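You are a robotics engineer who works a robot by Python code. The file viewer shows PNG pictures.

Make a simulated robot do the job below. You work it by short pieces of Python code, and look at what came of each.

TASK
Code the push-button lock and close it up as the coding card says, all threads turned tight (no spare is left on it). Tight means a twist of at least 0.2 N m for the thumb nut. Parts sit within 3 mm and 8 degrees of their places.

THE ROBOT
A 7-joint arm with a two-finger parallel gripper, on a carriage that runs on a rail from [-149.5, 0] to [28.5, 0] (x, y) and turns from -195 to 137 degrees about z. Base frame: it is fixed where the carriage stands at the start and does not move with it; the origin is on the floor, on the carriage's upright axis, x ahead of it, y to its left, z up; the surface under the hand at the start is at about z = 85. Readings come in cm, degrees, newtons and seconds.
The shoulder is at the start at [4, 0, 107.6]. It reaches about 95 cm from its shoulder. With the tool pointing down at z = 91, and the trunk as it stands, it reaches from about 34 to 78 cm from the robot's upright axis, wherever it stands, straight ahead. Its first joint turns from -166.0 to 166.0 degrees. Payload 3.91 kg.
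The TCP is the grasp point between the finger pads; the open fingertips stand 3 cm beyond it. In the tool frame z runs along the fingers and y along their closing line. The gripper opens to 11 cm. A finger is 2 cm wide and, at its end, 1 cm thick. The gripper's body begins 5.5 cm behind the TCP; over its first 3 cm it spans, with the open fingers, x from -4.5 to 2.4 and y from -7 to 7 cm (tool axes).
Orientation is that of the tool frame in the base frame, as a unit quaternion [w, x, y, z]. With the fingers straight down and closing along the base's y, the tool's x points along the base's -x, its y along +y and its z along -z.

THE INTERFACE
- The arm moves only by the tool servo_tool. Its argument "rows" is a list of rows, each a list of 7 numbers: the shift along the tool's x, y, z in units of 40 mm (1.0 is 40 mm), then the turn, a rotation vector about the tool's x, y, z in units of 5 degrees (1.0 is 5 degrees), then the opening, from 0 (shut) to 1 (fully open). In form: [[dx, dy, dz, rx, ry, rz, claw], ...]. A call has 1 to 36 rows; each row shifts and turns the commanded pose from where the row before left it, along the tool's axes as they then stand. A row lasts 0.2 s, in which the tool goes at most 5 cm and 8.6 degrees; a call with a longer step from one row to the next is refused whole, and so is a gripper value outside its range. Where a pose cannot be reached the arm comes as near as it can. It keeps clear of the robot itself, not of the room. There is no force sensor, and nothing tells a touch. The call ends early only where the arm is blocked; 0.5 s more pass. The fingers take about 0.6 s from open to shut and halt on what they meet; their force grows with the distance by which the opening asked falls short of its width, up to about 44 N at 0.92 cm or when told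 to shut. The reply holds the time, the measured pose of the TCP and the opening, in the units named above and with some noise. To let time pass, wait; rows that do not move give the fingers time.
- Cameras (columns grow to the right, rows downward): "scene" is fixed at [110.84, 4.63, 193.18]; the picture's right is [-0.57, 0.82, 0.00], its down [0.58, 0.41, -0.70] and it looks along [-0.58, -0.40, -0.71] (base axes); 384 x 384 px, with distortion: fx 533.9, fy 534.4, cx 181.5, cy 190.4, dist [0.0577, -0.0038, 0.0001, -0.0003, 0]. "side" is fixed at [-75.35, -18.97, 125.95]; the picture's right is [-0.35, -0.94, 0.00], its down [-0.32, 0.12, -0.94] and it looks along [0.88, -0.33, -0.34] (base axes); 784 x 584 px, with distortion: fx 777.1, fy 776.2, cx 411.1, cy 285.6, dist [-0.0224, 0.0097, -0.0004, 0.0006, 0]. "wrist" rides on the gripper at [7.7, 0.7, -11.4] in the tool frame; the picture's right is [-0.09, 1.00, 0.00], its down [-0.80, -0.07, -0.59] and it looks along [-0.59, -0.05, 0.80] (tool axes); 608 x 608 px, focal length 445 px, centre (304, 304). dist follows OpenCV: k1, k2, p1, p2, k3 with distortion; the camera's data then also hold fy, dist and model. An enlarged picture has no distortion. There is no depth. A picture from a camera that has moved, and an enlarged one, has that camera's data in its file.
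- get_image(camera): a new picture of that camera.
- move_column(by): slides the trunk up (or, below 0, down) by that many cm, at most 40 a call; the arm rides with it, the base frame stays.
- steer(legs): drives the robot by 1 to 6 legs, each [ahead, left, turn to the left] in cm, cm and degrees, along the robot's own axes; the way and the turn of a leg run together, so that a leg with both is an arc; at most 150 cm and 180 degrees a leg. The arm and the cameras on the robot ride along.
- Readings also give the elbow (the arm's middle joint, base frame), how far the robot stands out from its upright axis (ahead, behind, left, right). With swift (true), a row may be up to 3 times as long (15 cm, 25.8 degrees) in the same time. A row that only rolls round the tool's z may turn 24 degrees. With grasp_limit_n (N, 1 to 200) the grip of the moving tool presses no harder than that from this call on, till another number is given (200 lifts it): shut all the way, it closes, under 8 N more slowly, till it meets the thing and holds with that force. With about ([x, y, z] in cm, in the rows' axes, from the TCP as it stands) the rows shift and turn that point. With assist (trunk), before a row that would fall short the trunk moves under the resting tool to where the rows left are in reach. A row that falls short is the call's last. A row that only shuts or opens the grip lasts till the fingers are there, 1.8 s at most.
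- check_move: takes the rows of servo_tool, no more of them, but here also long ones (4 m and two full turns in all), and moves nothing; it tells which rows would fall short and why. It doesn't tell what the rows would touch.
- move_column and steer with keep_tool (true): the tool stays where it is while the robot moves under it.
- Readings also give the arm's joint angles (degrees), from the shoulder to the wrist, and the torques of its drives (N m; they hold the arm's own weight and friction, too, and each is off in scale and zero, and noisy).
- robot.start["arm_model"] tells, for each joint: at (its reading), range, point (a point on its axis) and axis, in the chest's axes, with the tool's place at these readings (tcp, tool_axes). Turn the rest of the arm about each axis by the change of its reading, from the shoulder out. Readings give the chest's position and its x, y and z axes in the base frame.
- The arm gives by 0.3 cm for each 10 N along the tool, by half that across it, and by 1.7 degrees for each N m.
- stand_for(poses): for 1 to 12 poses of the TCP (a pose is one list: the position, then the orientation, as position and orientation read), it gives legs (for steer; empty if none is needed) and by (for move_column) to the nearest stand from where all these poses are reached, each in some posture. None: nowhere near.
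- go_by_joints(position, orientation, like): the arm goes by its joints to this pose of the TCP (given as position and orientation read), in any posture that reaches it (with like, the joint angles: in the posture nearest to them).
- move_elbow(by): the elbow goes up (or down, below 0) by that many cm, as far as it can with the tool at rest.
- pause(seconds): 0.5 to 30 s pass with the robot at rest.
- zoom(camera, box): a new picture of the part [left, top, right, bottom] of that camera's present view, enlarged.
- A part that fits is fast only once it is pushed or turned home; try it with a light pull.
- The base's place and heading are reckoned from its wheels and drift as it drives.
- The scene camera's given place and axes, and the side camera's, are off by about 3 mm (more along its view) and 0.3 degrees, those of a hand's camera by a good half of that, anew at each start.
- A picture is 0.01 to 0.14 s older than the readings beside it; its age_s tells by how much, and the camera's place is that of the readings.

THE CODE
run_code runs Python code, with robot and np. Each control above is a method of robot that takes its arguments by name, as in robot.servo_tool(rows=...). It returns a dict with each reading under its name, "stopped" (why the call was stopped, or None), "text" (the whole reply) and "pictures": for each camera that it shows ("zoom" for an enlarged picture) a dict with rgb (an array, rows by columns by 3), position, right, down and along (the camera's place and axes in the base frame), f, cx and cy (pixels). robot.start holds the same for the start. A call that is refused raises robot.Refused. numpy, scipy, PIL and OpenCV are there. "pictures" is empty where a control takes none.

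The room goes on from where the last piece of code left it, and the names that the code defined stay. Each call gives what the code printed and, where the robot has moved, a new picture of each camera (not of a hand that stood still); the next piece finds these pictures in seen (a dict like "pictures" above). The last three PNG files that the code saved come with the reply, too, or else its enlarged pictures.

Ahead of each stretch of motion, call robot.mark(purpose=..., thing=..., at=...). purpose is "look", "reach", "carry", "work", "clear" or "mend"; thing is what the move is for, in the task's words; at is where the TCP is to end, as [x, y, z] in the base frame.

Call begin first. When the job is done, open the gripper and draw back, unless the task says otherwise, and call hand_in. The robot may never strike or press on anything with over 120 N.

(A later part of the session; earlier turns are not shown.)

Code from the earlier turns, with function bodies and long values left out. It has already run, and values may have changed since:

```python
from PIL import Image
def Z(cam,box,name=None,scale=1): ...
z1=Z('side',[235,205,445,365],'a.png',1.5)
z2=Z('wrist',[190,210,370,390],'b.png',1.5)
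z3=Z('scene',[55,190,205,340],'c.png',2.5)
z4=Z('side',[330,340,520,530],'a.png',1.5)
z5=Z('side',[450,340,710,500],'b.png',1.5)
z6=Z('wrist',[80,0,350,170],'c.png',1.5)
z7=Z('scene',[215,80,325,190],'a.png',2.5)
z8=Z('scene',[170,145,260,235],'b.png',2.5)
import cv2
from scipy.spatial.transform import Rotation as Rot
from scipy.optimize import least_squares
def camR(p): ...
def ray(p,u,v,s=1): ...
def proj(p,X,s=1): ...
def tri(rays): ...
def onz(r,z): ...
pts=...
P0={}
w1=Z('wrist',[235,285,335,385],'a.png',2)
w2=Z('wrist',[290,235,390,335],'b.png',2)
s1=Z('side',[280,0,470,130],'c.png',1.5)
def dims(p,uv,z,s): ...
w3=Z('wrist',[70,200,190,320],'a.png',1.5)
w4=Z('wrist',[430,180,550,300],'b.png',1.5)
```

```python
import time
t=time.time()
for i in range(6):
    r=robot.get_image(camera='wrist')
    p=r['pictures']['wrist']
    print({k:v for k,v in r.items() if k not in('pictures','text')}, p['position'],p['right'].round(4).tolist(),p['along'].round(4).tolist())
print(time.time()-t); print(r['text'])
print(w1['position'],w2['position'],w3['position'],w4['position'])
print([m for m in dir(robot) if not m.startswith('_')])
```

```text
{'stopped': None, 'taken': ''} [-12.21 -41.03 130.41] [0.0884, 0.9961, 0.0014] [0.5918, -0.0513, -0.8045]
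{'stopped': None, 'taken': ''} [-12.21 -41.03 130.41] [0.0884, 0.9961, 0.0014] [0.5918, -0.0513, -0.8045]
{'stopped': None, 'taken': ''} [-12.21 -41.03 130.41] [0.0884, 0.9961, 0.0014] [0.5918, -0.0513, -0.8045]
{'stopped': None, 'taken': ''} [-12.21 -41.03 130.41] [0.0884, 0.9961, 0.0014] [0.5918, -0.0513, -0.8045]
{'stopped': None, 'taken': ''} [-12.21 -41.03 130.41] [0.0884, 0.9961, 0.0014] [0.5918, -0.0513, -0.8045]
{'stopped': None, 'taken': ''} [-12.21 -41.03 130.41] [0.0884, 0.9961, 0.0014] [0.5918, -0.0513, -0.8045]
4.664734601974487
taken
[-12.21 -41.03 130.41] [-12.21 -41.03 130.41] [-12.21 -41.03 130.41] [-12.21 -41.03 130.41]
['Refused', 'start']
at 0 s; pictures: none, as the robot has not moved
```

```python
def q2R(q): return Rot.from_quat([q[1],q[2],q[3],q[0]]).as_matrix()
def R2q(R):
    x,y,z,w=Rot.from_matrix(R).as_quat(); return [w,x,y,z]
for z in (z1,z4,z5,s1): z['cam']='side'
for z in (z2,z6,w1,w2,w3,w4): z['cam']='wrist'
for z in (z3,z7,z8): z['cam']='scene'
def corr(p,d):
    # d: shift (3, camera axes, cm) and turn (3, camera axes, deg)
    q=dict(p); R=camR(p); q['position']=np.array(p['position'],float)+R.T@d[:3]
    R2=Rot.from_rotvec(np.radians(d[3:6])).as_matrix().T@R
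    q['right'],q['down'],q['along']=R2; return q
T0p=np.array(robot.start['position']); T0R=q2R(robot.start['orientation'])
tips=[(w3,(1,-5.5,3),(548,222)),(w3,(-1,-5.5,3),(669,572)),(w4,(1,5.5,3),(243,174)),(w4,(-1,5.5,3),(196,548)),
      (s1,(1,5.5,3),(262,784)),(s1,(1,-5.5,3),(971,747)),(s1,(-1,-5.5,3),(922,733))]
for p,X,uv in tips:
    print(X,proj(p,T0p+T0R@np.array(X),1.5),uv)
keys=list(pts); cams=['scene','side','wrist']
top=['studA_base','studB_base','c_A+','c_A-','c_B+','c_B-','well','C','Y','6','1']
dots=['dot_b1','dot_b2','dot_r1','dot_r2']
def res(x):
    D={c:x[6*i:6*i+6] for i,c in enumerate(cams)}; fg=x[18:21]; X=dict(zip(keys,x[21:].reshape(-1,3))); r=[]
    for k in keys:
        for p,u,v,s in pts[k]: r+=list((proj(corr(p,D[p['cam']]),X[k],s)-[u,v])/1.5)
    for p,Q,uv in tips:
        Q=np.array([Q[0]*fg[0],np.sign(Q[1])*fg[1],fg[2]])
        r+=list((proj(corr(p,D[p['cam']]),T0p+T0R@Q,1.5)-uv)/3)
    r+=[(fg[0]-1)/.03,(fg[1]-5.53)/.05,(fg[2]-3)/.04]
    for c,sp,sa in (('scene',.3,.3),('side',.3,.3),('wrist',.17,.2)):
        r+=list(D[c][:3]/np.array([sp,sp,sp*1.6]))+list(D[c][3:]/sa)
    for g in (top,dots,['nut1','nut2'],['cov_h1','cov_H','cov_h2']):
        zz=np.array([X[k][2] for k in g]); r+=list((zz-zz.mean())/.01)
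    return np.array(r)
x0=np.concatenate([np.zeros(18),[1,5.5,3],np.array([P0[k] for k in keys]).ravel()])
sol=least_squares(res,x0,loss='soft_l1'); x=sol.x
CD={c:x[6*i:6*i+6].copy() for i,c in enumerate(cams)}; print(CD,x[18:21],np.sqrt(np.mean(sol.fun**2)))
P1=dict(zip(keys,x[21:].reshape(-1,3)))
for k in keys: print(k,P1[k])
for p,Q,uv in tips:
    fg=x[18:21];Q=np.array([Q[0]*fg[0],np.sign(Q[1])*fg[1],fg[2]])
    print(proj(corr(p,CD[p['cam']]),T0p+T0R@Q,1.5)-uv)
```

```text
(1, -5.5, 3) [587.431 203.401] (548, 222)
(-1, -5.5, 3) [705.692 564.732] (669, 572)
(1, 5.5, 3) [246.172 157.579] (243, 174)
(-1, 5.5, 3) [195.915 545.636] (196, 548)
(1, 5.5, 3) [256.945 784.622] (262, 784)
(1, -5.5, 3) [950.99  750.032] (971, 747)
(-1, -5.5, 3) [903.78  734.025] (922, 733)
{'scene': array([-0.034,  0.153,  0.163, -0.083, -0.101,  0.058]), 'side': array([-0.052, -0.019,  0.102, -0.015, -0.147,  0.143]), 'wrist': array([ 0.109, -0.067, -0.033, -0.077, -0.04 ,  0.019])} [0.973 5.598 2.996] 0.4110144841259281
studA_top [ 10.742 -47.52   93.335]
studA_base [ 10.707 -47.48   90.782]
studB_top [ 32.35  -47.546  93.36 ]
studB_base [ 32.361 -47.503  90.782]
c_A+ [  9.539 -44.048  90.779]
c_A- [  9.553 -50.965  90.779]
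c_B+ [ 33.459 -44.044  90.777]
c_B- [ 33.497 -50.998  90.779]
well [ 15.309 -47.522  90.778]
C [ 18.522 -46.109  90.779]
Y [ 18.526 -48.947  90.779]
6 [ 29.962 -46.138  90.779]
1 [ 29.908 -48.917  90.78 ]
hubtop [ 23.486 -43.622  86.982]
dot_b1 [ 13.916 -42.298  87.81 ]
dot_b2 [ 17.911 -39.818  87.81 ]
dot_r1 [ 25.485 -38.159  87.809]
dot_r2 [ 19.477 -55.489  87.809]
screw1 [ 10.739 -43.22   87.874]
nut1 [ -0.182 -41.21   86.298]
nut2 [-22.405 -40.513  86.297]
spindle [ -4.988 -42.473  90.9  ]
cov_h1 [ -7.497 -50.812  86.494]
cov_H [-10.791 -54.06   86.494]
cov_h2 [-22.857 -66.139  86.493]
cov_c1 [ -8.667 -48.306  86.445]
cov_c2 [ -5.05  -51.951  86.415]
[1.751 0.095]
[-1.343 -0.209]
[ 0.72  -1.095]
[-0.885  1.204]
[0.603 0.662]
[-1.507  0.289]
[ 1.241 -1.148]
at 0 s; pictures: none, as the robot has not moved
```

```python
from scipy import ndimage as ndi
def zoom_at(cam,X,half=None):
    base=robot.start['pictures'][cam] if cam!='wrist' else robot.get_image(camera='wrist')['pictures']['wrist']
    u,v=proj(base,X); H,W=base['rgb'].shape[:2]
    hw=half or W/12; hh=hw*H/W
    u=min(max(u,hw),W-hw); v=min(max(v,hh),H-hh)
    p=robot.zoom(camera=cam,box=[int(round(u-hw)),int(round(v-hh)),int(round(u+hw)),int(round(v+hh))])['pictures']['zoom']
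    p=dict(p); p['cam']=cam; return p
def C(p): return corr(p,CD[p['cam']])
sc=dict(robot.start['pictures']['scene']); sc['cam']='scene'
init={'y':(z3,73,497,2.5),'b_a':(z3,316,294,2.5),'r_a':(z3,566,206,2.5),'b_b':(z3,648,190,2.5),'r_b':(z3,659,68,2.5),'r_c':(z3,730,74,2.5),
'b_c':(z3,323,675,2.5),'r_d':(z3,486,810,2.5),'b_d':(z3,625,797,2.5),'b_e':(z3,890,302,2.5),'r_e':(z1,270,353,1.5),'b_f':(z8,528,945,2.5),
'b_g':(z8,433,814,2.5),'r_f':(z8,690,754,2.5),'b_h':(z8,787,546,2.5),'b_i':(z8,782,417,2.5),'r_g':(z8,246,339,2.5),'b_j':(z1,772,289,1.5)}
ZT=87.8
dot0={k:onz(ray(C(p),u,v,s),ZT) for k,(p,u,v,s) in init.items()}
views={k:[zoom_at(c,X-[0,0,1.3]) for c in('scene','side')] for k,X in dot0.items()}
def crop(p,X,h,out=240):
    u,v=proj(C(p),X); M=np.array([[out/(2*h),0,-(u-h)*out/(2*h)],[0,out/(2*h),-(v-h)*out/(2*h)]])
    return cv2.warpAffine(p['rgb'],M,(out,out),flags=cv2.INTER_CUBIC)
tiles=[]
for k,X in dot0.items():
    print(k,X)
    t=np.hstack([crop(views[k][0],X-[0,0,1.3],55,200),crop(views[k][1],X-[0,0,1.3],85,200)]).copy()
    cv2.putText(t,k,(5,20),0,0.7,(255,255,255),2); tiles.append(t)
Image.fromarray(np.vstack([np.hstack(tiles[i:i+3]) for i in range(0,18,3)])).save('a.png')
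```

```text
y [ 63.153 -62.894  87.8  ]
b_a [ 50.324 -61.879  87.8  ]
r_a [ 40.954 -56.563  87.8  ]
b_b [ 38.347 -54.34   87.8  ]
r_b [ 32.559 -58.092  87.8  ]
r_c [ 31.126 -55.419  87.8  ]
b_c [ 63.795 -49.956  87.8  ]
r_d [ 64.778 -41.63   87.8  ]
b_d [ 61.581 -37.951  87.8  ]
b_e [ 37.61  -42.891  87.8  ]
r_e [ 37.655 -39.364  87.8  ]
b_f [ 32.996 -38.175  87.8  ]
b_g [ 30.778 -42.311  87.8  ]
r_f [ 25.478 -38.156  87.8  ]
b_h [ 17.896 -39.806  87.8  ]
b_i [ 13.892 -42.293  87.8  ]
r_g [ 19.475 -55.49   87.8  ]
b_j [ 38.236 -54.322  87.8  ]
at 0 s; pictures: a.png
```

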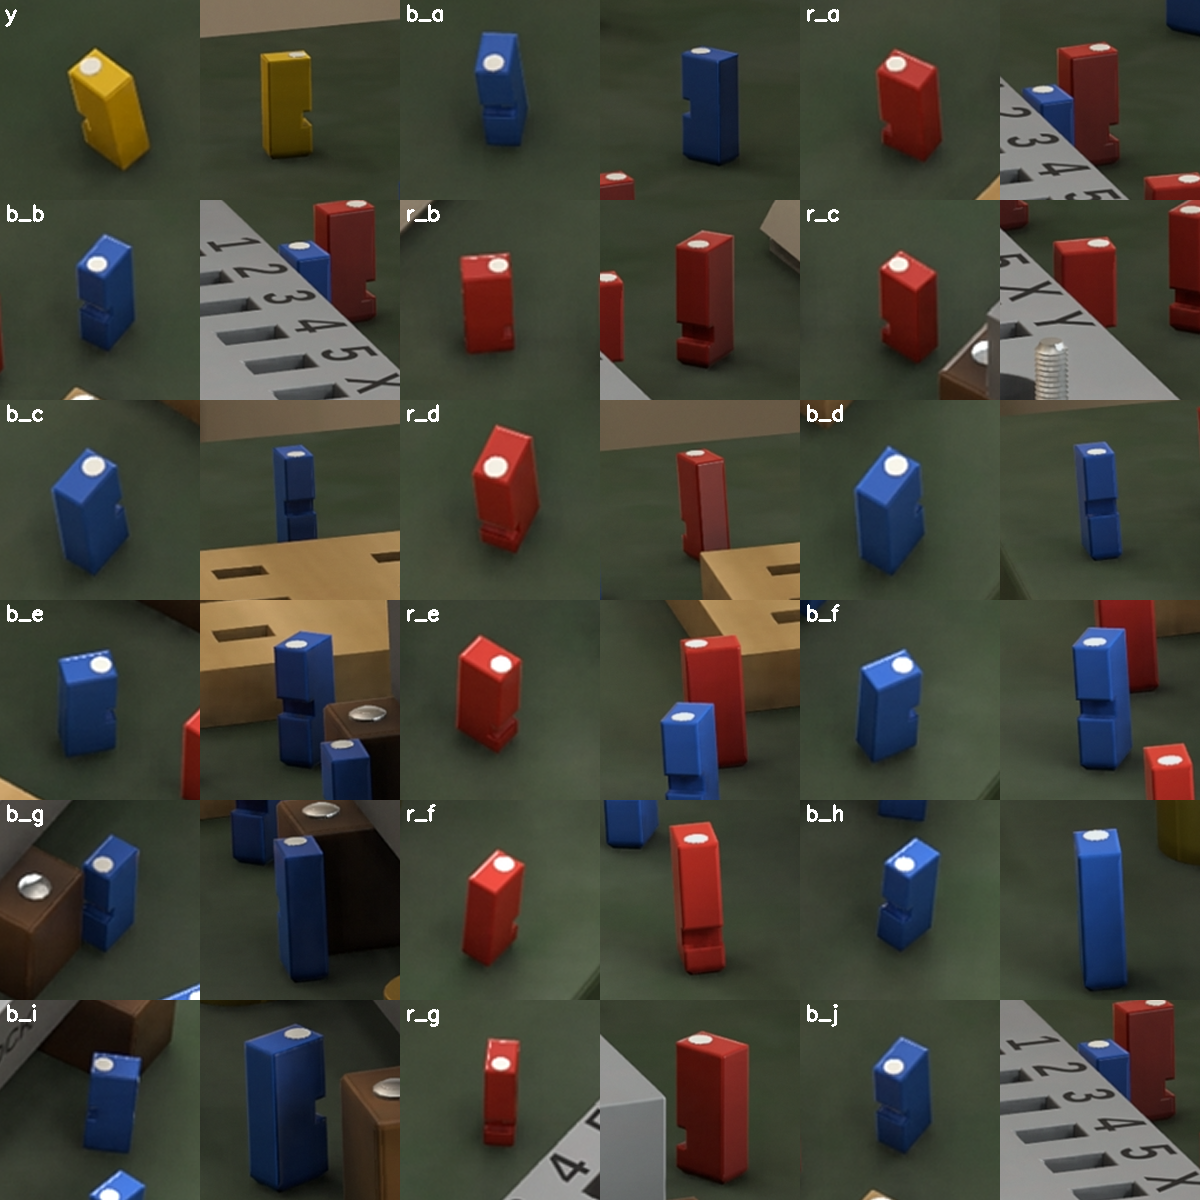

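```python
def Rz(a): return Rot.from_euler('z',a,degrees=True).as_matrix()
def smooth(p,sig=1.0):
    key='sm%g'%sig
    if key not in p: p[key]=cv2.GaussianBlur(np.sqrt(p['rgb'].astype(np.float32)/255)*255,(0,0),sig)
    return p[key]
def samp(img,uv):
    uv=np.asarray(uv,np.float32)-0.5
    return cv2.remap(img,uv[...,0],uv[...,1],cv2.INTER_LINEAR,borderMode=cv2.BORDER_REPLICATE)
def find_edges(img,uv,n,w,thr=2.0):
    t=np.arange(-w-1,w+1.01,0.5)
    S=samp(img,uv[:,None,:]+t[None,:,None]*n[:,None,:]).astype(float)
    if S.ndim==2: S=S[...,None]
    G=np.linalg.norm(S[:,2:]-S[:,:-2],axis=2); tt=t[1:-1]
    i=np.argmax(G*np.exp(-0.5*(tt/(1.5*w))**2),1); ok=(i>0)&(i<len(tt)-1); i=np.clip(i,1,len(tt)-2); a=np.arange(len(i))
    g0,g1,g2=G[a,i-1],G[a,i],G[a,i+1]; den=g0-2*g1+g2
    off=tt[i]+0.5*np.clip(0.5*(g0-g2)/np.where(np.abs(den)<1e-6,-1e-6,den),-1,1)
    H,W=img.shape[:2]; ok&=(g1>thr)&(uv[:,0]>w+2)&(uv[:,0]<W-w-2)&(uv[:,1]>w+2)&(uv[:,1]<H-w-2)
    return off,ok,g1
def seg(a,b,n=10,m=0.15):
    a=np.array(a,float);b=np.array(b,float); t=np.linspace(m,1-m,n)[:,None]
    return a+(b-a)*t,np.tile((b-a)/np.linalg.norm(b-a),(n,1))
def circ(c,r,n=24):
    a=np.linspace(0,2*np.pi,n,endpoint=False)
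    return np.array(c)+r*np.c_[np.cos(a),np.sin(a),0*a],np.c_[-np.sin(a),np.cos(a),0*a]
def cat(L): return np.vstack([l[0] for l in L]),np.vstack([l[1] for l in L])
def edgefit(model,x0,pics,ws=(6,4,2.5,2),prior=None,thr=2.0,sig=1.0,camf=None):
    # model(x,i,xref)-> world points, tangents for picture i ; xref fixes visibility
    x=np.array(x0,float); camf=camf or (lambda x,i:cs[i]); cs=[C(p) for p in pics]
    for w in ws:
        obs=[]; xr=x.copy()
        for i,p in enumerate(pics):
            X,T=model(x,i,xr); c=camf(x,i); uv=proj(c,X); d=proj(c,X+0.01*T)-uv; d/=np.linalg.norm(d,axis=1)[:,None]; n=np.c_[-d[:,1],d[:,0]]
            off,ok,g=find_edges(smooth(p,sig),uv,n,w,thr); obs.append((uv+off[:,None]*n,n,ok))
        def f(x):
            r=[(((proj(camf(x,i),model(x,i,xr)[0])-q)*n).sum(1))[ok] for i,(q,n,ok) in enumerate(obs)]
            if prior: r.append(np.atleast_1d(prior(x)))
            return np.concatenate(r)
        s=least_squares(f,x,loss='cauchy',f_scale=max(0.7,w/4),x_scale='jac'); x=s.x
    return x,np.median(np.abs(s.fun)),len(s.fun),obs
TL,TW,TH=1.2,0.8,3.0; DOT=(0.28,0.25)
def tum_local(camloc,L=TL,W=TW,dot=DOT):
    # origin: centre of the top, x toward the dot
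    a,b=L/2,W/2; cs=[(a,b),(-a,b),(-a,-b),(a,-b)]; out=[]
    for i in range(4): out.append(seg((*cs[i],0),(*cs[(i+1)%4],0),10,0.2))
    vis=[camloc[1]>b,camloc[0]<-a,camloc[1]<-b,camloc[0]>a]
    for i in range(4):
        if vis[i]!=vis[i-1]: out.append(seg((*cs[i],-0.15),(*cs[i],-2.7),14,0.03))
    out.append(circ((dot[0],0,0.01),dot[1],20))
    return cat(out)
def tum_model(pics):
    cp=[C(p)['position'] for p in pics]
    def m(x,i,xr):
        X,T=tum_local(Rz(xr[3]).T@(cp[i]-xr[:3])); R=Rz(x[3]); return X@R.T+x[:3],T@R.T
    return m
def score(model,x,pics):
    s=0
    for i,p in enumerate(pics):
        X,T=model(x,i,x); c=C(p); uv=proj(c,X); d=proj(c,X+0.01*T)-uv; d/=np.linalg.norm(d,axis=1)[:,None]; n=np.c_[-d[:,1],d[:,0]]
        im=smooth(p,1.5); s+=np.sqrt(np.linalg.norm(samp(im,(uv+1.5*n)[None])-samp(im,(uv-1.5*n)[None]),axis=2)).mean()
    return s
def overlay(p,X,cen,h,out=240,cam=None):
    c=cam or C(p); u,v=proj(c,cen); k=out/(2*h)
    M=np.array([[k,0,-(u-0.5-h)*k-0.5],[0,k,-(v-0.5-h)*k-0.5]]); im=cv2.warpAffine(p['rgb'],M,(out,out),flags=cv2.INTER_CUBIC)
    for q in (proj(c,X)-[u-h,v-h])*k-0.5: cv2.circle(im,(int(round(q[0]*16)),int(round(q[1]*16))),14,(0,255,0),-1,cv2.LINE_AA,4)
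    return im
TUM={}; tiles=[]
for k,D in dot0.items():
    if k=='b_j': continue
    pics=views[k]; m=tum_model(pics)
    cand=[np.r_[D-DOT[0]*Rz(a)[:,0],a] for a in range(-180,180,4)]
    xb=max(cand,key=lambda x:score(m,x,pics))
    x,e,n,_=edgefit(m,xb,pics,ws=(4,3,2,2)); TUM[k]=x; print(k,x,round(e,2),n)
    t=np.hstack([overlay(pics[i],m(x,i,x)[0],x[:3]-[0,0,1.3],h,200) for i,h in((0,50),(1,80))]).copy(); cv2.putText(t,k,(5,20),0,0.7,(255,255,255),2); tiles.append(t)
tiles.append(tiles[0]*0)
Image.fromarray(np.vstack([np.hstack(tiles[i:i+3]) for i in range(0,18,3)])).save('a.png')
```

```text
y [ 63.202 -62.546  87.771 -93.84 ] 0.5 171
b_a [ 50.038 -62.073  87.782  32.212] 0.36 169
r_a [ 40.929 -56.285  87.786 -87.188] 0.33 163
b_b [ 38.04  -54.372  87.797   4.739] 0.3 160
r_b [ 32.799 -58.294  87.788 133.212] 0.36 173
r_c [ 31.166 -55.106  87.793 -96.539] 0.33 163
b_c [  64.097  -49.922   87.77  -176.959] 0.39 170
r_d [ 64.485 -41.69   87.771  14.379] 0.4 170
b_d [  61.875  -37.961   87.776 -176.891] 0.46 176
b_e [ 37.836 -43.08   87.781 138.655] 0.28 168
r_e [ 37.633 -39.661  87.782  86.969] 0.48 163
b_f [ 33.277 -38.292  87.791 152.157] 0.34 173
b_g [ 30.448 -42.263  87.803  -1.506] 0.4 172
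r_f [ 25.773 -38.171  87.8   176.767] 0.33 172
b_h [ 17.581 -39.746  87.799  -9.718] 0.33 175
b_i [ 13.768 -42.013  87.795 -63.318] 0.38 174
r_g [ 19.179 -55.644  87.794  30.333] 0.34 167
at 0 s; pictures: a.png
```

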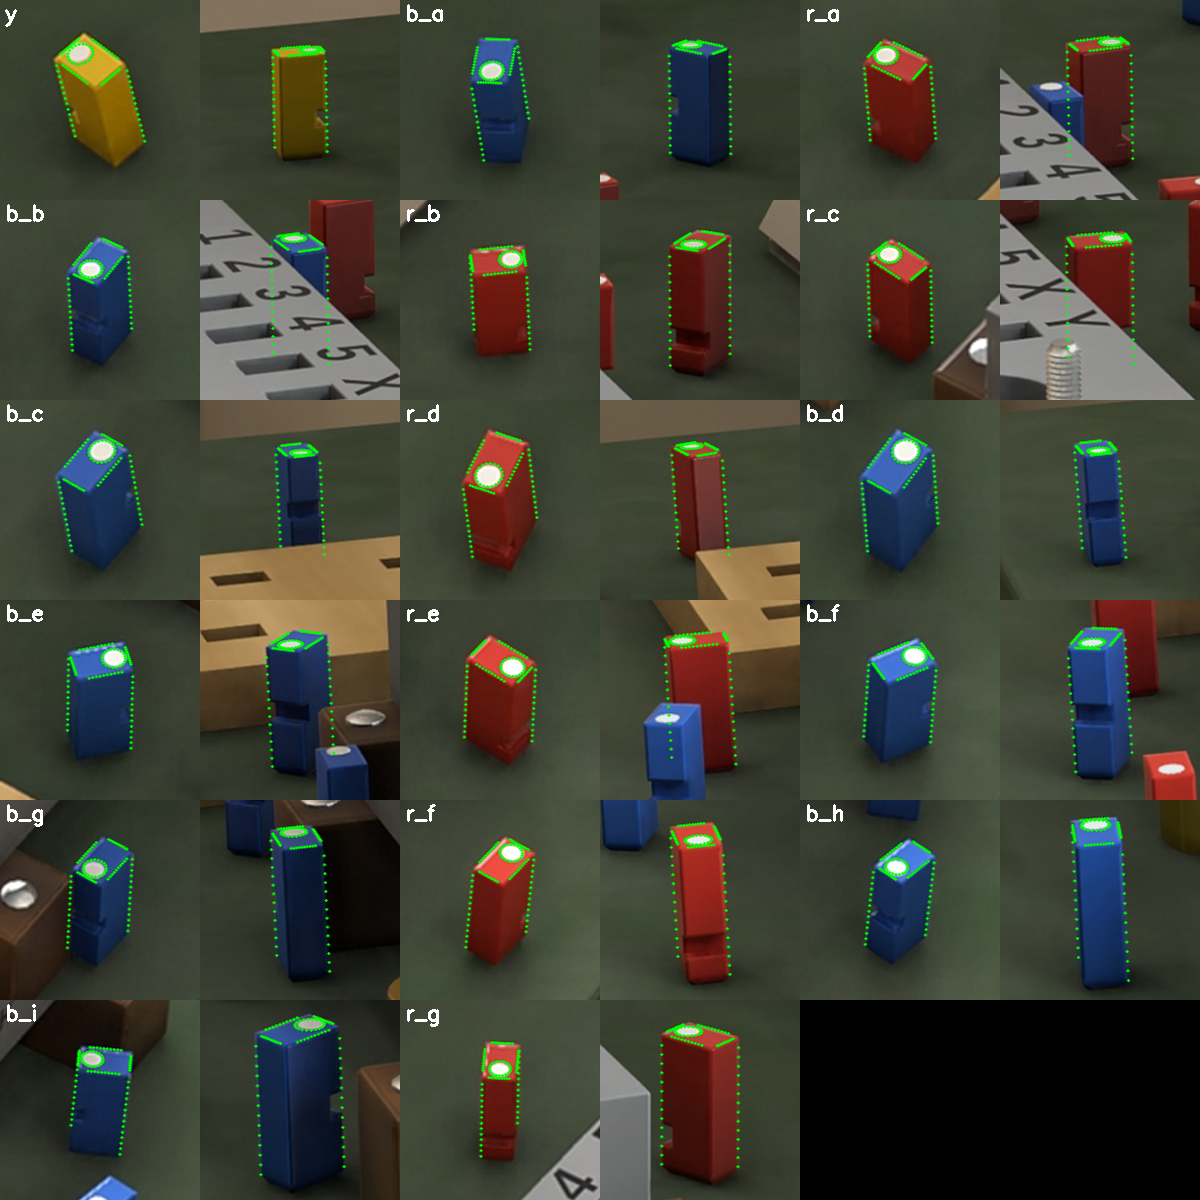

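```python
LK=dict(pitch=1.9,row=1.4,sw=0.92,sl=1.32,wx=-8.9,wr=1.37,xa=-14.7,xb=9.25,hw=3.47)
def lock_local(g,slots=None,body=True,well=True):
    out=[]
    for i in range(7):
        for s in(1,-1):
            if slots is not None and (i,s) not in slots: continue
            cx,cy=(3-i)*g['pitch'],s*g['row']; a,b=g['sw']/2,g['sl']/2
            cs=[(cx+a,cy+b,0),(cx-a,cy+b,0),(cx-a,cy-b,0),(cx+a,cy-b,0)]
            for j in range(4): out.append(seg(cs[j],cs[(j+1)%4],5,0.2))
    if well: out.append(circ((g['wx'],0,0),g['wr'],40))
    if body:
        cs=[(g['xb'],g['hw'],0),(g['xa'],g['hw'],0),(g['xa'],-g['hw'],0),(g['xb'],-g['hw'],0)]
        for j in range(4): out.append(seg(cs[j],cs[(j+1)%4],(40,16)[j%2],0.03))
    return cat(out)
gk=list(LK)
def lm(x,i,xr):
    X,T=lock_local(dict(zip(gk,x[4:]))); R=Rz(x[3]); return X@R.T+x[:3],T@R.T
lp=[z2,w1,z8,z1]
x,e,n,_=edgefit(lm,[24.22,-47.52,90.78,0]+[LK[k] for k in gk],lp,ws=(4,3,2,2))
print(x[:4],dict(zip(gk,x[4:].round(3))),e,n); LOCK=x[:4].copy(); LK=dict(zip(gk,x[4:]))
Image.fromarray(np.hstack([overlay(w1,lm(x,0,x)[0],[20,-47,90.8],280,700),overlay(z8,lm(x,0,x)[0],[22,-47,90.8],180,700)])).save('a.png')
sd=dict(robot.start['pictures']['side']); sd['cam']='side'
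def T2(*a): 
    X,e=tri([ray(C(p),u,v,s) for p,u,v,s in a]); return X,e.max().round(2)
print('card top -x',T2((sc,174,46,1),(sd,671,139,1)))
print('card top +x',T2((sc,76,118,1),(sd,501,100,1)))
print('card foot -x',T2((sc,213,134,1),(sd,545,367,1)))
print('card foot +x',T2((sc,130,216,1),(sd,418,265,1)))
print('tray',T2((z3,340,588,2.5),(z1,531,149,1.5)), [onz(ray(C(z3),u,v,2.5),86.4) for u,v in((320,594),(583,754),(887,400),(636,262))])
print('blockA',[onz(ray(C(z2),u,v,1.5),87.78) for u,v in((596,102),(600,203),(143,237),(124,145))])
print('blockB',[onz(ray(C(z8),u,v,2.5),87.78) for u,v in((33,708),(361,880),(414,822))])
print('b_j',onz(ray(C(w1),105,950,2),87.8))
```

```text
[ 24.256 -47.528  90.768  -0.003] {'pitch': np.float64(1.9), 'row': np.float64(1.403), 'sw': np.float64(0.91), 'sl': np.float64(1.313), 'wx': np.float64(-8.913), 'wr': np.float64(1.367), 'xa': np.float64(-14.716), 'xb': np.float64(9.279), 'hw': np.float64(3.492)} 0.21403285926589816 1361
card top -x (array([ -2.308, -77.327, 111.49 ]), np.float64(0.08))
card top +x (array([ 39.594, -76.905, 111.686]), np.float64(0.21))
card foot -x (array([ -2.399, -62.652,  85.387]), np.float64(0.04))
card foot +x (array([ 39.605, -62.454,  85.18 ]), np.float64(0.01))
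tray (array([ 59.902, -52.648,  86.45 ]), np.float64(0.0)) [array([ 60.513, -53.107,  86.4  ]), array([ 60.376, -40.824,  86.4  ]), array([ 40.828, -40.839,  86.4  ]), array([ 40.791, -53.182,  86.4  ])]
blockA [array([  9.483, -42.428,  87.78 ]), array([ 11.897, -42.546,  87.78 ]), array([ 11.847, -52.538,  87.78 ]), array([  9.593, -52.481,  87.78 ])]
blockB [array([ 33.505, -52.424,  87.78 ]), array([ 33.554, -42.601,  87.78 ]), array([ 31.248, -42.561,  87.78 ])]
b_j [ 28.108 -52.482  87.8  ]
at 0 s; pictures: a.png
```

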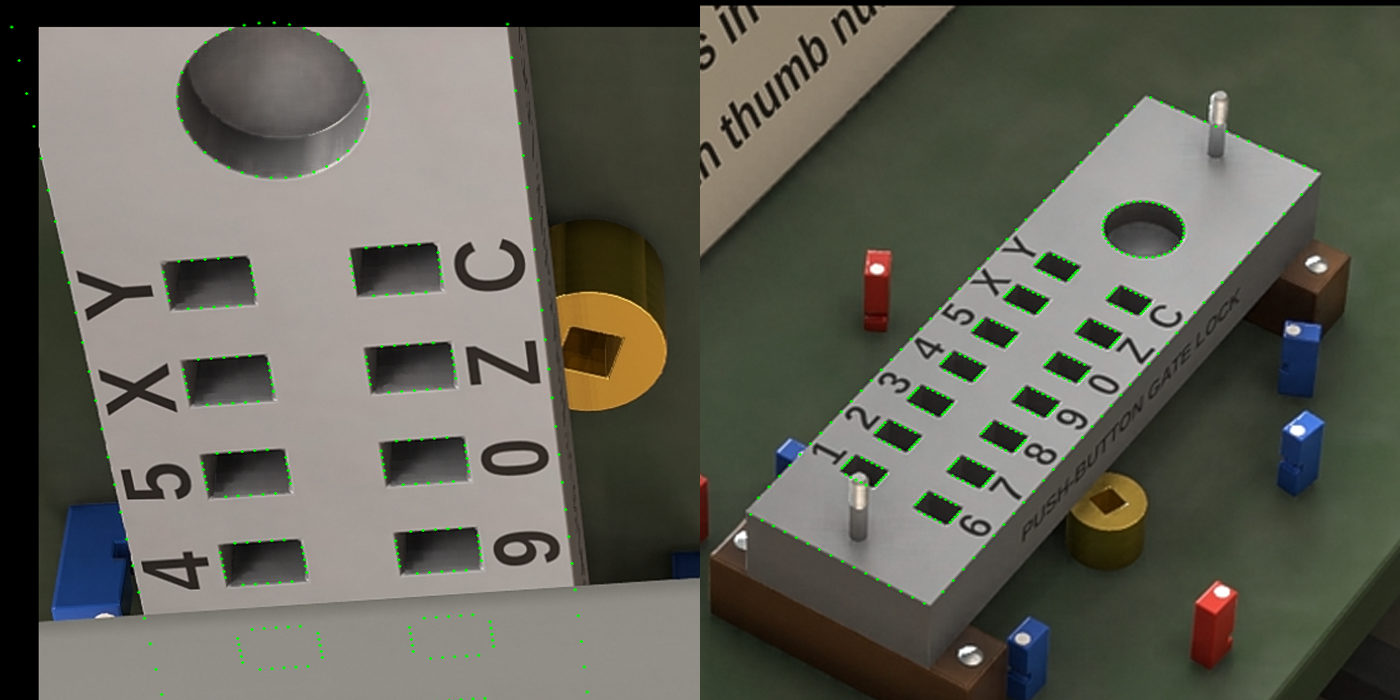

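```python
D=np.array([28.15,-52.5,87.8]); pics=[zoom_at('scene',D),zoom_at('wrist',D-[0,0,1.5])]
m=tum_model(pics)
x,e,n,_=edgefit(m,[28.2,-52.8,87.8,90],pics,ws=(5,3,2,2),prior=lambda x:(x[2]-87.795)/0.003); print(x,e,n); TUM['b_j']=x
Image.fromarray(np.hstack([overlay(pics[i],m(x,i,x)[0],x[:3]-[0,0,1.3],h,500) for i,h in((0,60),(1,120))])).save('a.png')
def Rpsi(psi):
    c,s=np.cos(np.radians(psi)),np.sin(np.radians(psi)); return np.array([[c,s,0],[s,-c,0],[0,0,-1.]])
print(robot.stand_for(poses=[[63.2,-62.5,96]+R2q(Rpsi(176)),[64,-50,96]+R2q(Rpsi(93)),[18,-40,90]+R2q(Rpsi(80)),[24,-47,100]+R2q(Rpsi(180))]))
print(robot.stand_for(poses=[[63.2,-62.5,96]+R2q(Rpsi(176)),[-15,-58.5,96]+R2q(Rpsi(45)),[-22.4,-40.5,96]+R2q(Rpsi(80)),[24,-47,100]+R2q(Rpsi(180))]))
```

```text
[ 28.145 -52.758  87.796  89.751] 0.1965988619842503 98
{'stopped': None, 'text': 'legs: [[28.93, -0.01, 0.0]]\nby: 0.0', 'legs': [[28.93, -0.01, 0.0]], 'by': 0.0, 'pictures': {}}
{'stopped': None, 'text': 'legs: [[28.93, -0.01, 0.0], [0.0, 0.0, -90.0]]\nby: 0.0', 'legs': [[28.93, -0.01, 0.0], [0.0, 0.0, -90.0]], 'by': 0.0, 'pictures': {}}
at 0 s; pictures: scene, wrist, side, a.png
```

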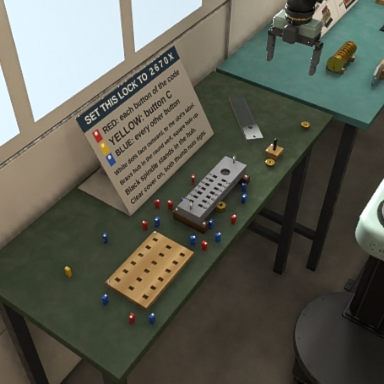

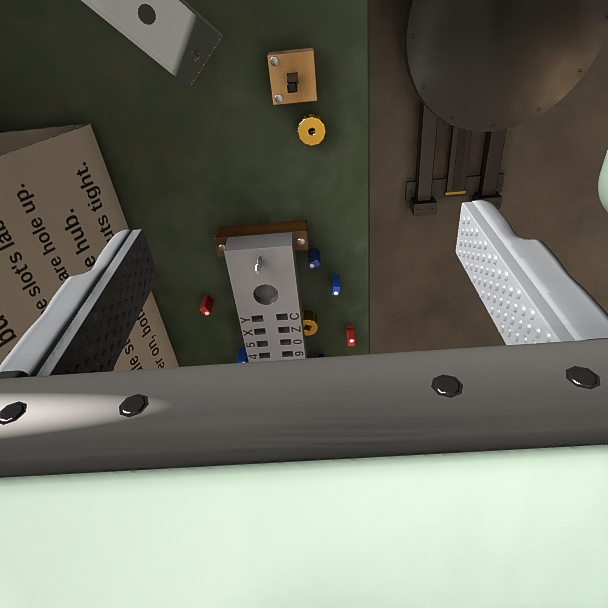

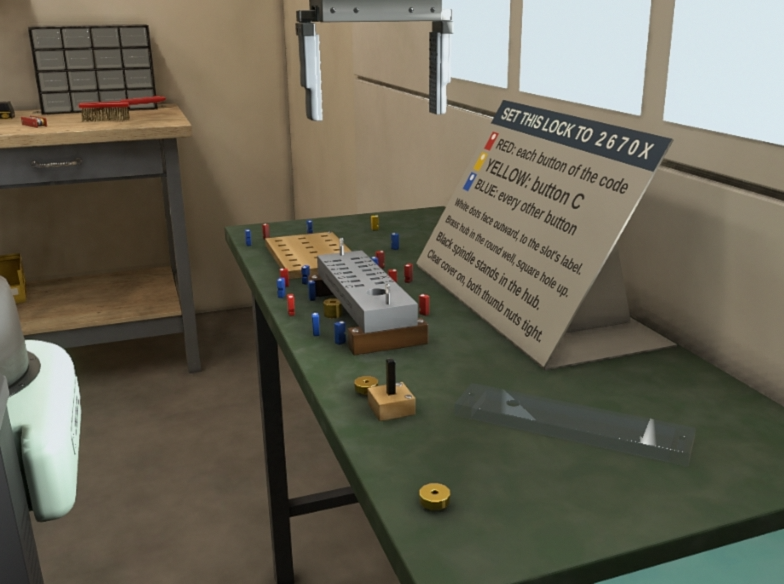

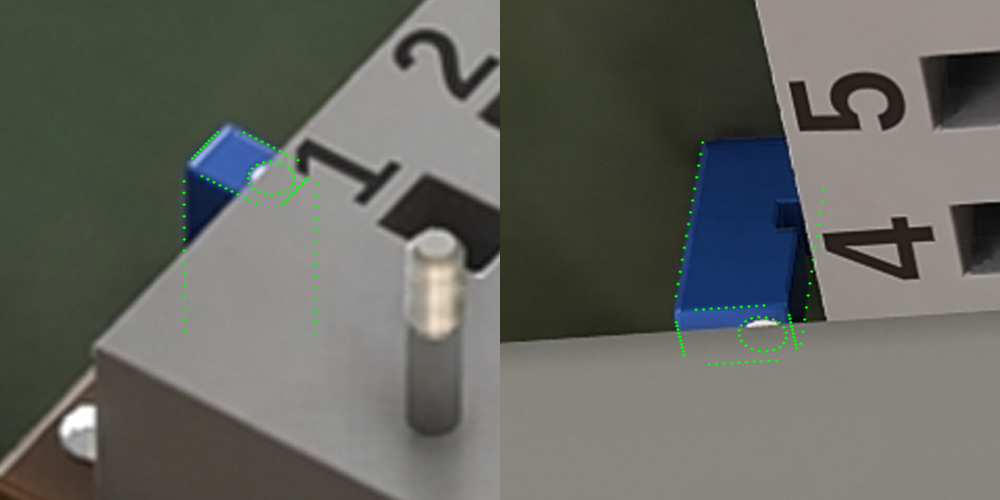

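```python
keep={}
for k,X in dict(nut1=P1['nut1'],nut2=P1['nut2'],spindle=P1['spindle']-[0,0,2],cov_h1=P1['cov_h1'],cov_H=P1['cov_H'],cov_h2=P1['cov_h2'],hub=P1['hubtop'],studA=P1['studA_base']+[0,0,1],studB=P1['studB_base']+[0,0,1]).items():
    keep[k]=[zoom_at(c,X) for c in(('scene','side') if k in('nut2','cov_h2','studB') else('scene','side','wrist'))]
LOG=[]
def show(r):
    LOG.append({k:v for k,v in r.items() if k not in('pictures','text')})
    print('t',r['clock'],'pos',r['position'],'q',r['orientation'],'w',r['gripper_width'],'stopped',r['stopped'])
    print('  J',r['joint angles'],'tq',r['joint torques'],'chest',r['chest position'])
robot.mark(purpose='reach',thing='blue tumbler',at=[23.4,-41.7,119.1])
r=robot.steer(legs=[[28,0,0]]); show(r); print(r['text'])
```

```text
t 2.2 pos [23.46, -41.7, 119.08] q [0.001, -0.001, 1.0, 0.0] w 11.0 stopped None
  J [118.9, 4.8, 18.4, 100.4, -1.6, 75.0, -100.1] tq [-0.59, -10.48, -0.54, -8.36, -0.1, 0.04, -0.08] chest [27.91, 0.18, 107.64]
clock: 2.2
position: [23.46, -41.7, 119.08]
orientation: [0.001, -0.001, 1.0, 0.0]
gripper_width: 11.0
joint angles: [118.9, 4.8, 18.4, 100.4, -1.6, 75.0, -100.1]
joint torques: [-0.59, -10.48, -0.54, -8.36, -0.1, 0.04, -0.08]
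elbow: [29.84, -6.72, 145.29]
trunk travel left (down, up): [-52.1, 6.9]
robot x, y, heading: [27.71, 0.38, 0.3]
stands out: [21.6, 198.5, 22.0, 48.7]
chest position: [27.91, 0.18, 107.64]
chest axes: [[1.0, 0.0027, -0.0001], [-0.0027, 1.0, 0.0], [0.0001, 0.0, 1.0]]
at 2 s; pictures: scene, wrist, side, 093_zoom.png, 094_zoom.png, 095_zoom.png
```

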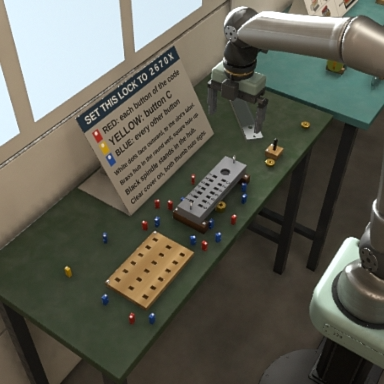

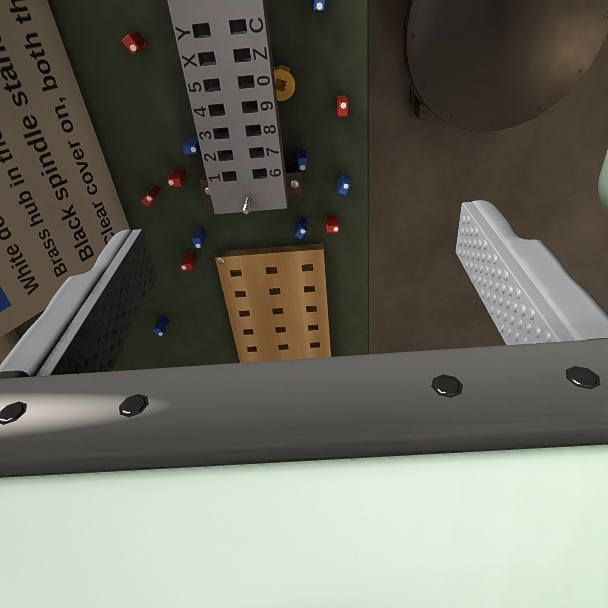

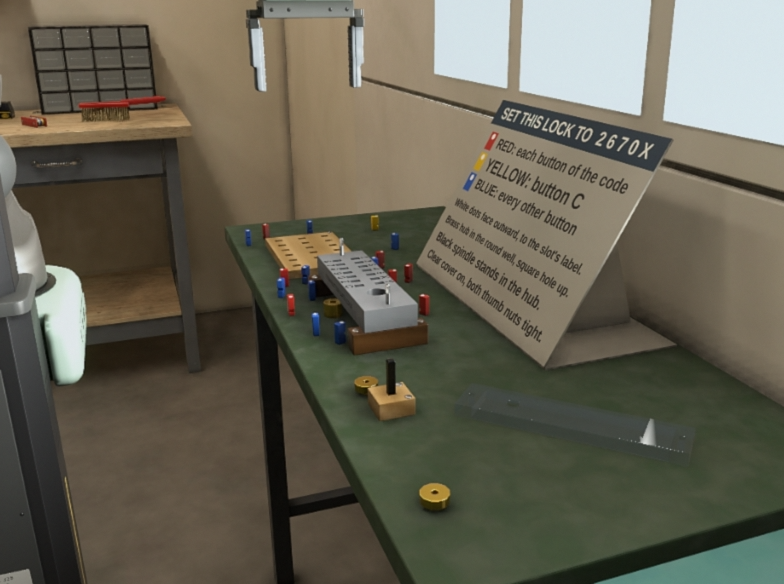

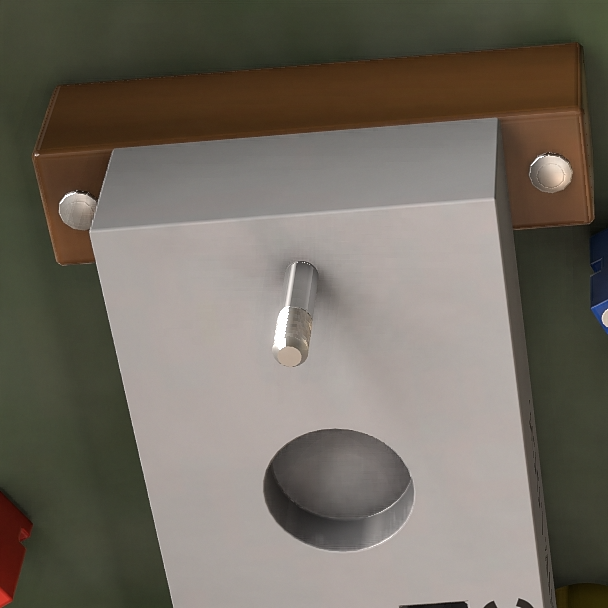

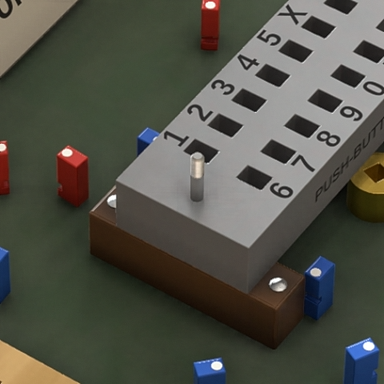

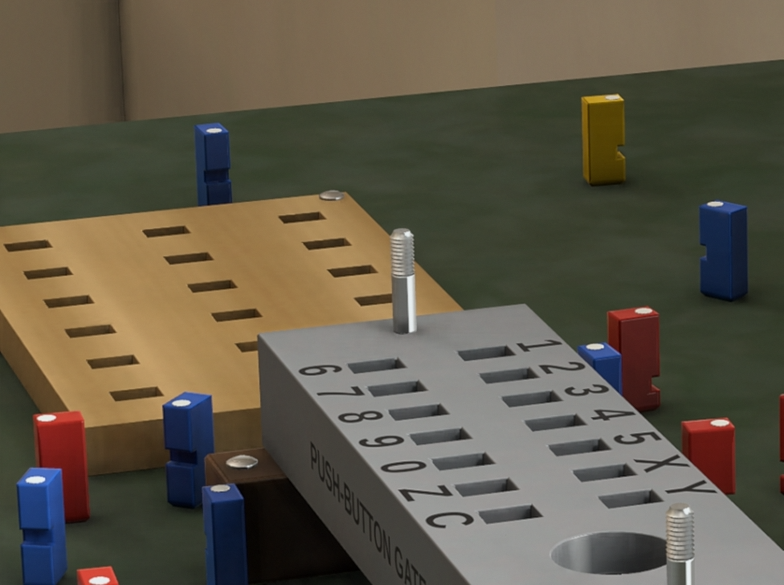

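```python
wa=zoom_at('wrist',[20.5,-46,90.8]); wb=zoom_at('wrist',[28,-47.5,90.8])
print(wa['position'],wa['right'],wa['along'],wa['f'],wa['cx'],wa['cy'])
Image.fromarray(wa['rgb']).resize((1216,1216),Image.LANCZOS).save('a.png')
def lm4(x,i,xr):
    X,T=lock_local(LK); R=Rz(x[3]); return X@R.T+x[:3],T@R.T
x,e,n,_=edgefit(lm4,LOCK,[wa,wb],ws=(8,4,2,2)); print(x,x-LOCK,e,n)
v2={}
for k in ['b_j','r_c','r_b','r_a','b_b','b_a','b_e','r_e','b_f','b_g','r_f','r_g']:
    p=zoom_at('wrist',TUM[k][:3]); v2[k]=p; m=tum_model([p])
    xx,e,n,_=edgefit(m,TUM[k],[p],ws=(6,3,2,2),prior=lambda x:(x[2]-87.79)/0.002); print(k,xx-TUM[k],round(e,2),n)
keep['hub'].append(zoom_at('wrist',P1['hubtop'])); keep['studB'].append(zoom_at('wrist',P1['studB_top']))
Image.fromarray(keep['hub'][-1]['rgb']).save('b.png')
Image.fromarray(wb['rgb']).save('c.png')
```

```text
[ 15.75 -41.   130.34] [ 0.085  0.996 -0.   ] [ 0.592 -0.051 -0.805] 2679.4 656.2 1787.9
[ 24.139 -47.565  90.739   0.053] [-0.118 -0.038 -0.029  0.056] 0.3063702213608369 319
b_j [-0.114 -0.032 -0.006 -0.873] 0.28 77
r_c [-0.114 -0.015 -0.003  2.187] 0.47 86
r_b [-0.126 -0.006  0.002 -1.471] 0.35 86
r_a [-0.12  -0.018  0.004  2.995] 0.53 85
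b_b [-0.113 -0.024 -0.007 -1.734] 0.49 86
b_a [-0.128  0.025  0.008  1.737] 0.68 84
b_e [-0.127 -0.038  0.009  0.142] 0.29 85
r_e [-0.128 -0.048  0.008  0.114] 0.37 84
b_f [-0.125 -0.058 -0.001  1.467] 0.5 85
b_g [-0.101 -0.051 -0.013 -0.435] 0.33 82
r_f [-0.054 -0.055 -0.01  -0.355] 0.39 63
r_g [-0.095 -0.027 -0.004 -0.878] 0.41 83
at 2 s; pictures: a.png, b.png, c.png
```

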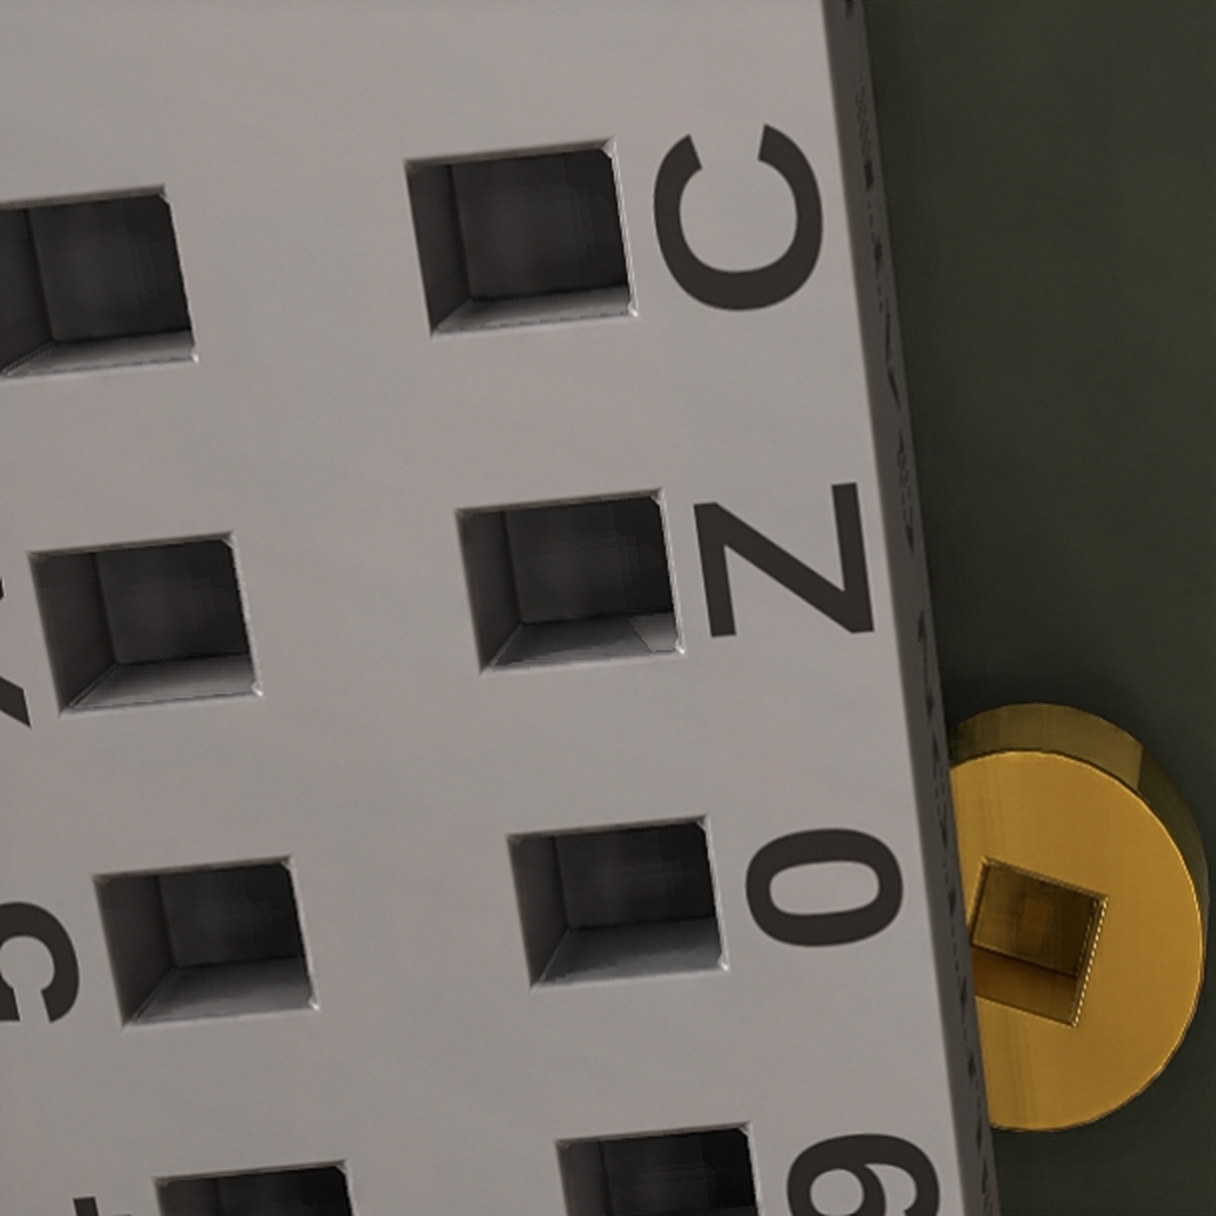

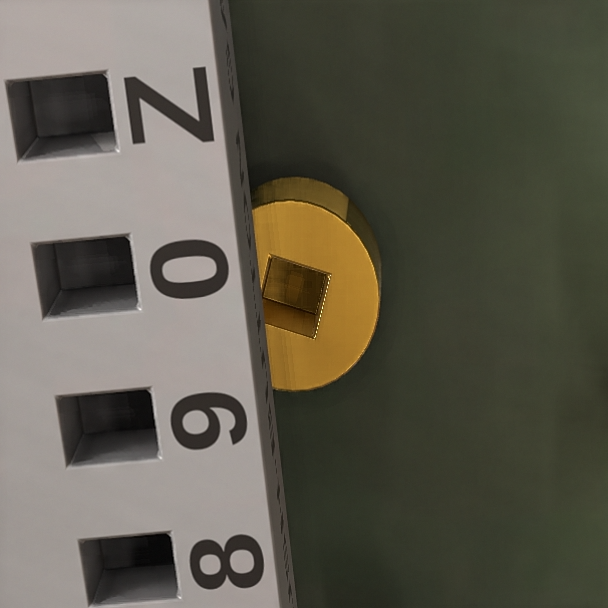

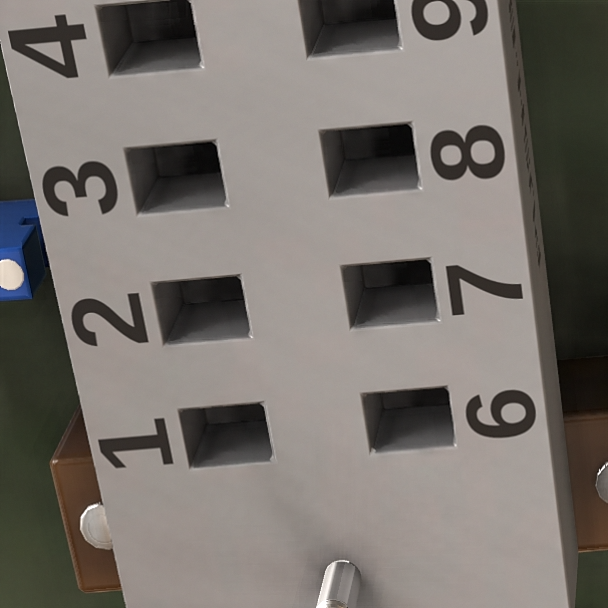

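```python
def depth(p,top,bot,z,s):
    A=onz(ray(C(p),*top,s),z); o,d=ray(C(p),*bot,s)
    t=((A-o)[:2]@d[:2])/(d[:2]@d[:2]); B=o+t*d; return round(z-B[2],3),(B-A)[:2]
for t,b in(((433,335),(469,301)),((483,673),(520,624)),((533,987),(567,928+26)),((61,714),(115,664)),((124,1026),(175,965))):
    print(depth(wa,t,b,90.74,2))
print('hubhole',depth(wa,(1074,1026),(1077,979),86.95,2))
# well depth from the first close view
def wm(x,i,xr):
    X,T=circ((LOCK[0]+LK['wx'],LOCK[1],x[0]),LK['wr'],60); k=(X[:,0]>LOCK[0]+LK['wx']+0.6); return X[k],T[k]
print(edgefit(wm,[89.4],[w1],ws=(12,6,3))[:3])
def hm(x,i,xr):
    X,T=circ(x[:3],x[4],60); k=X[:,1]>xr[1]-0.15; R=Rz(x[3]); a=x[5]/2
    cs=[(a,a,0),(-a,a,0),(-a,-a,0),(a,-a,0)]; X2,T2_=cat([seg(cs[j],cs[(j+1)%4],8) for j in range(4)])
    off=np.array([-0.118,-0.038,-0.029]) if i==3 else 0
    return np.vstack([X[k],X2@R.T+x[:3]])+off,np.vstack([T[k],T2_@R.T])
x,e,n,_=edgefit(hm,[23.49,-43.62,86.98,-20,1.3,0.93],keep['hub'],ws=(5,3,2,2)); print(x,e,n); HUB=x
Image.fromarray(np.hstack([overlay(p,hm(x,i,x)[0],x[:3],h,350) for i,(p,h) in enumerate(zip(keep['hub'],(50,80,110,130)))])).save('a.png')
```

```text
(np.float64(1.896), array([-0.018, -0.01 ]))
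(np.float64(2.078), array([-0.006, -0.005]))
(np.float64(1.377), array([0.055, 0.067]))
(np.float64(2.017), array([-0.01 , -0.006]))
(np.float64(2.033), array([-0.002, -0.001]))
hubhole (np.float64(1.662), array([-0.011, -0.036]))
(array([89.773]), np.float64(0.6315151076112858), 21)
[ 23.521 -43.629  86.966 -20.936   1.281   0.893] 0.34662694524447546 255
at 2 s; pictures: a.png
```

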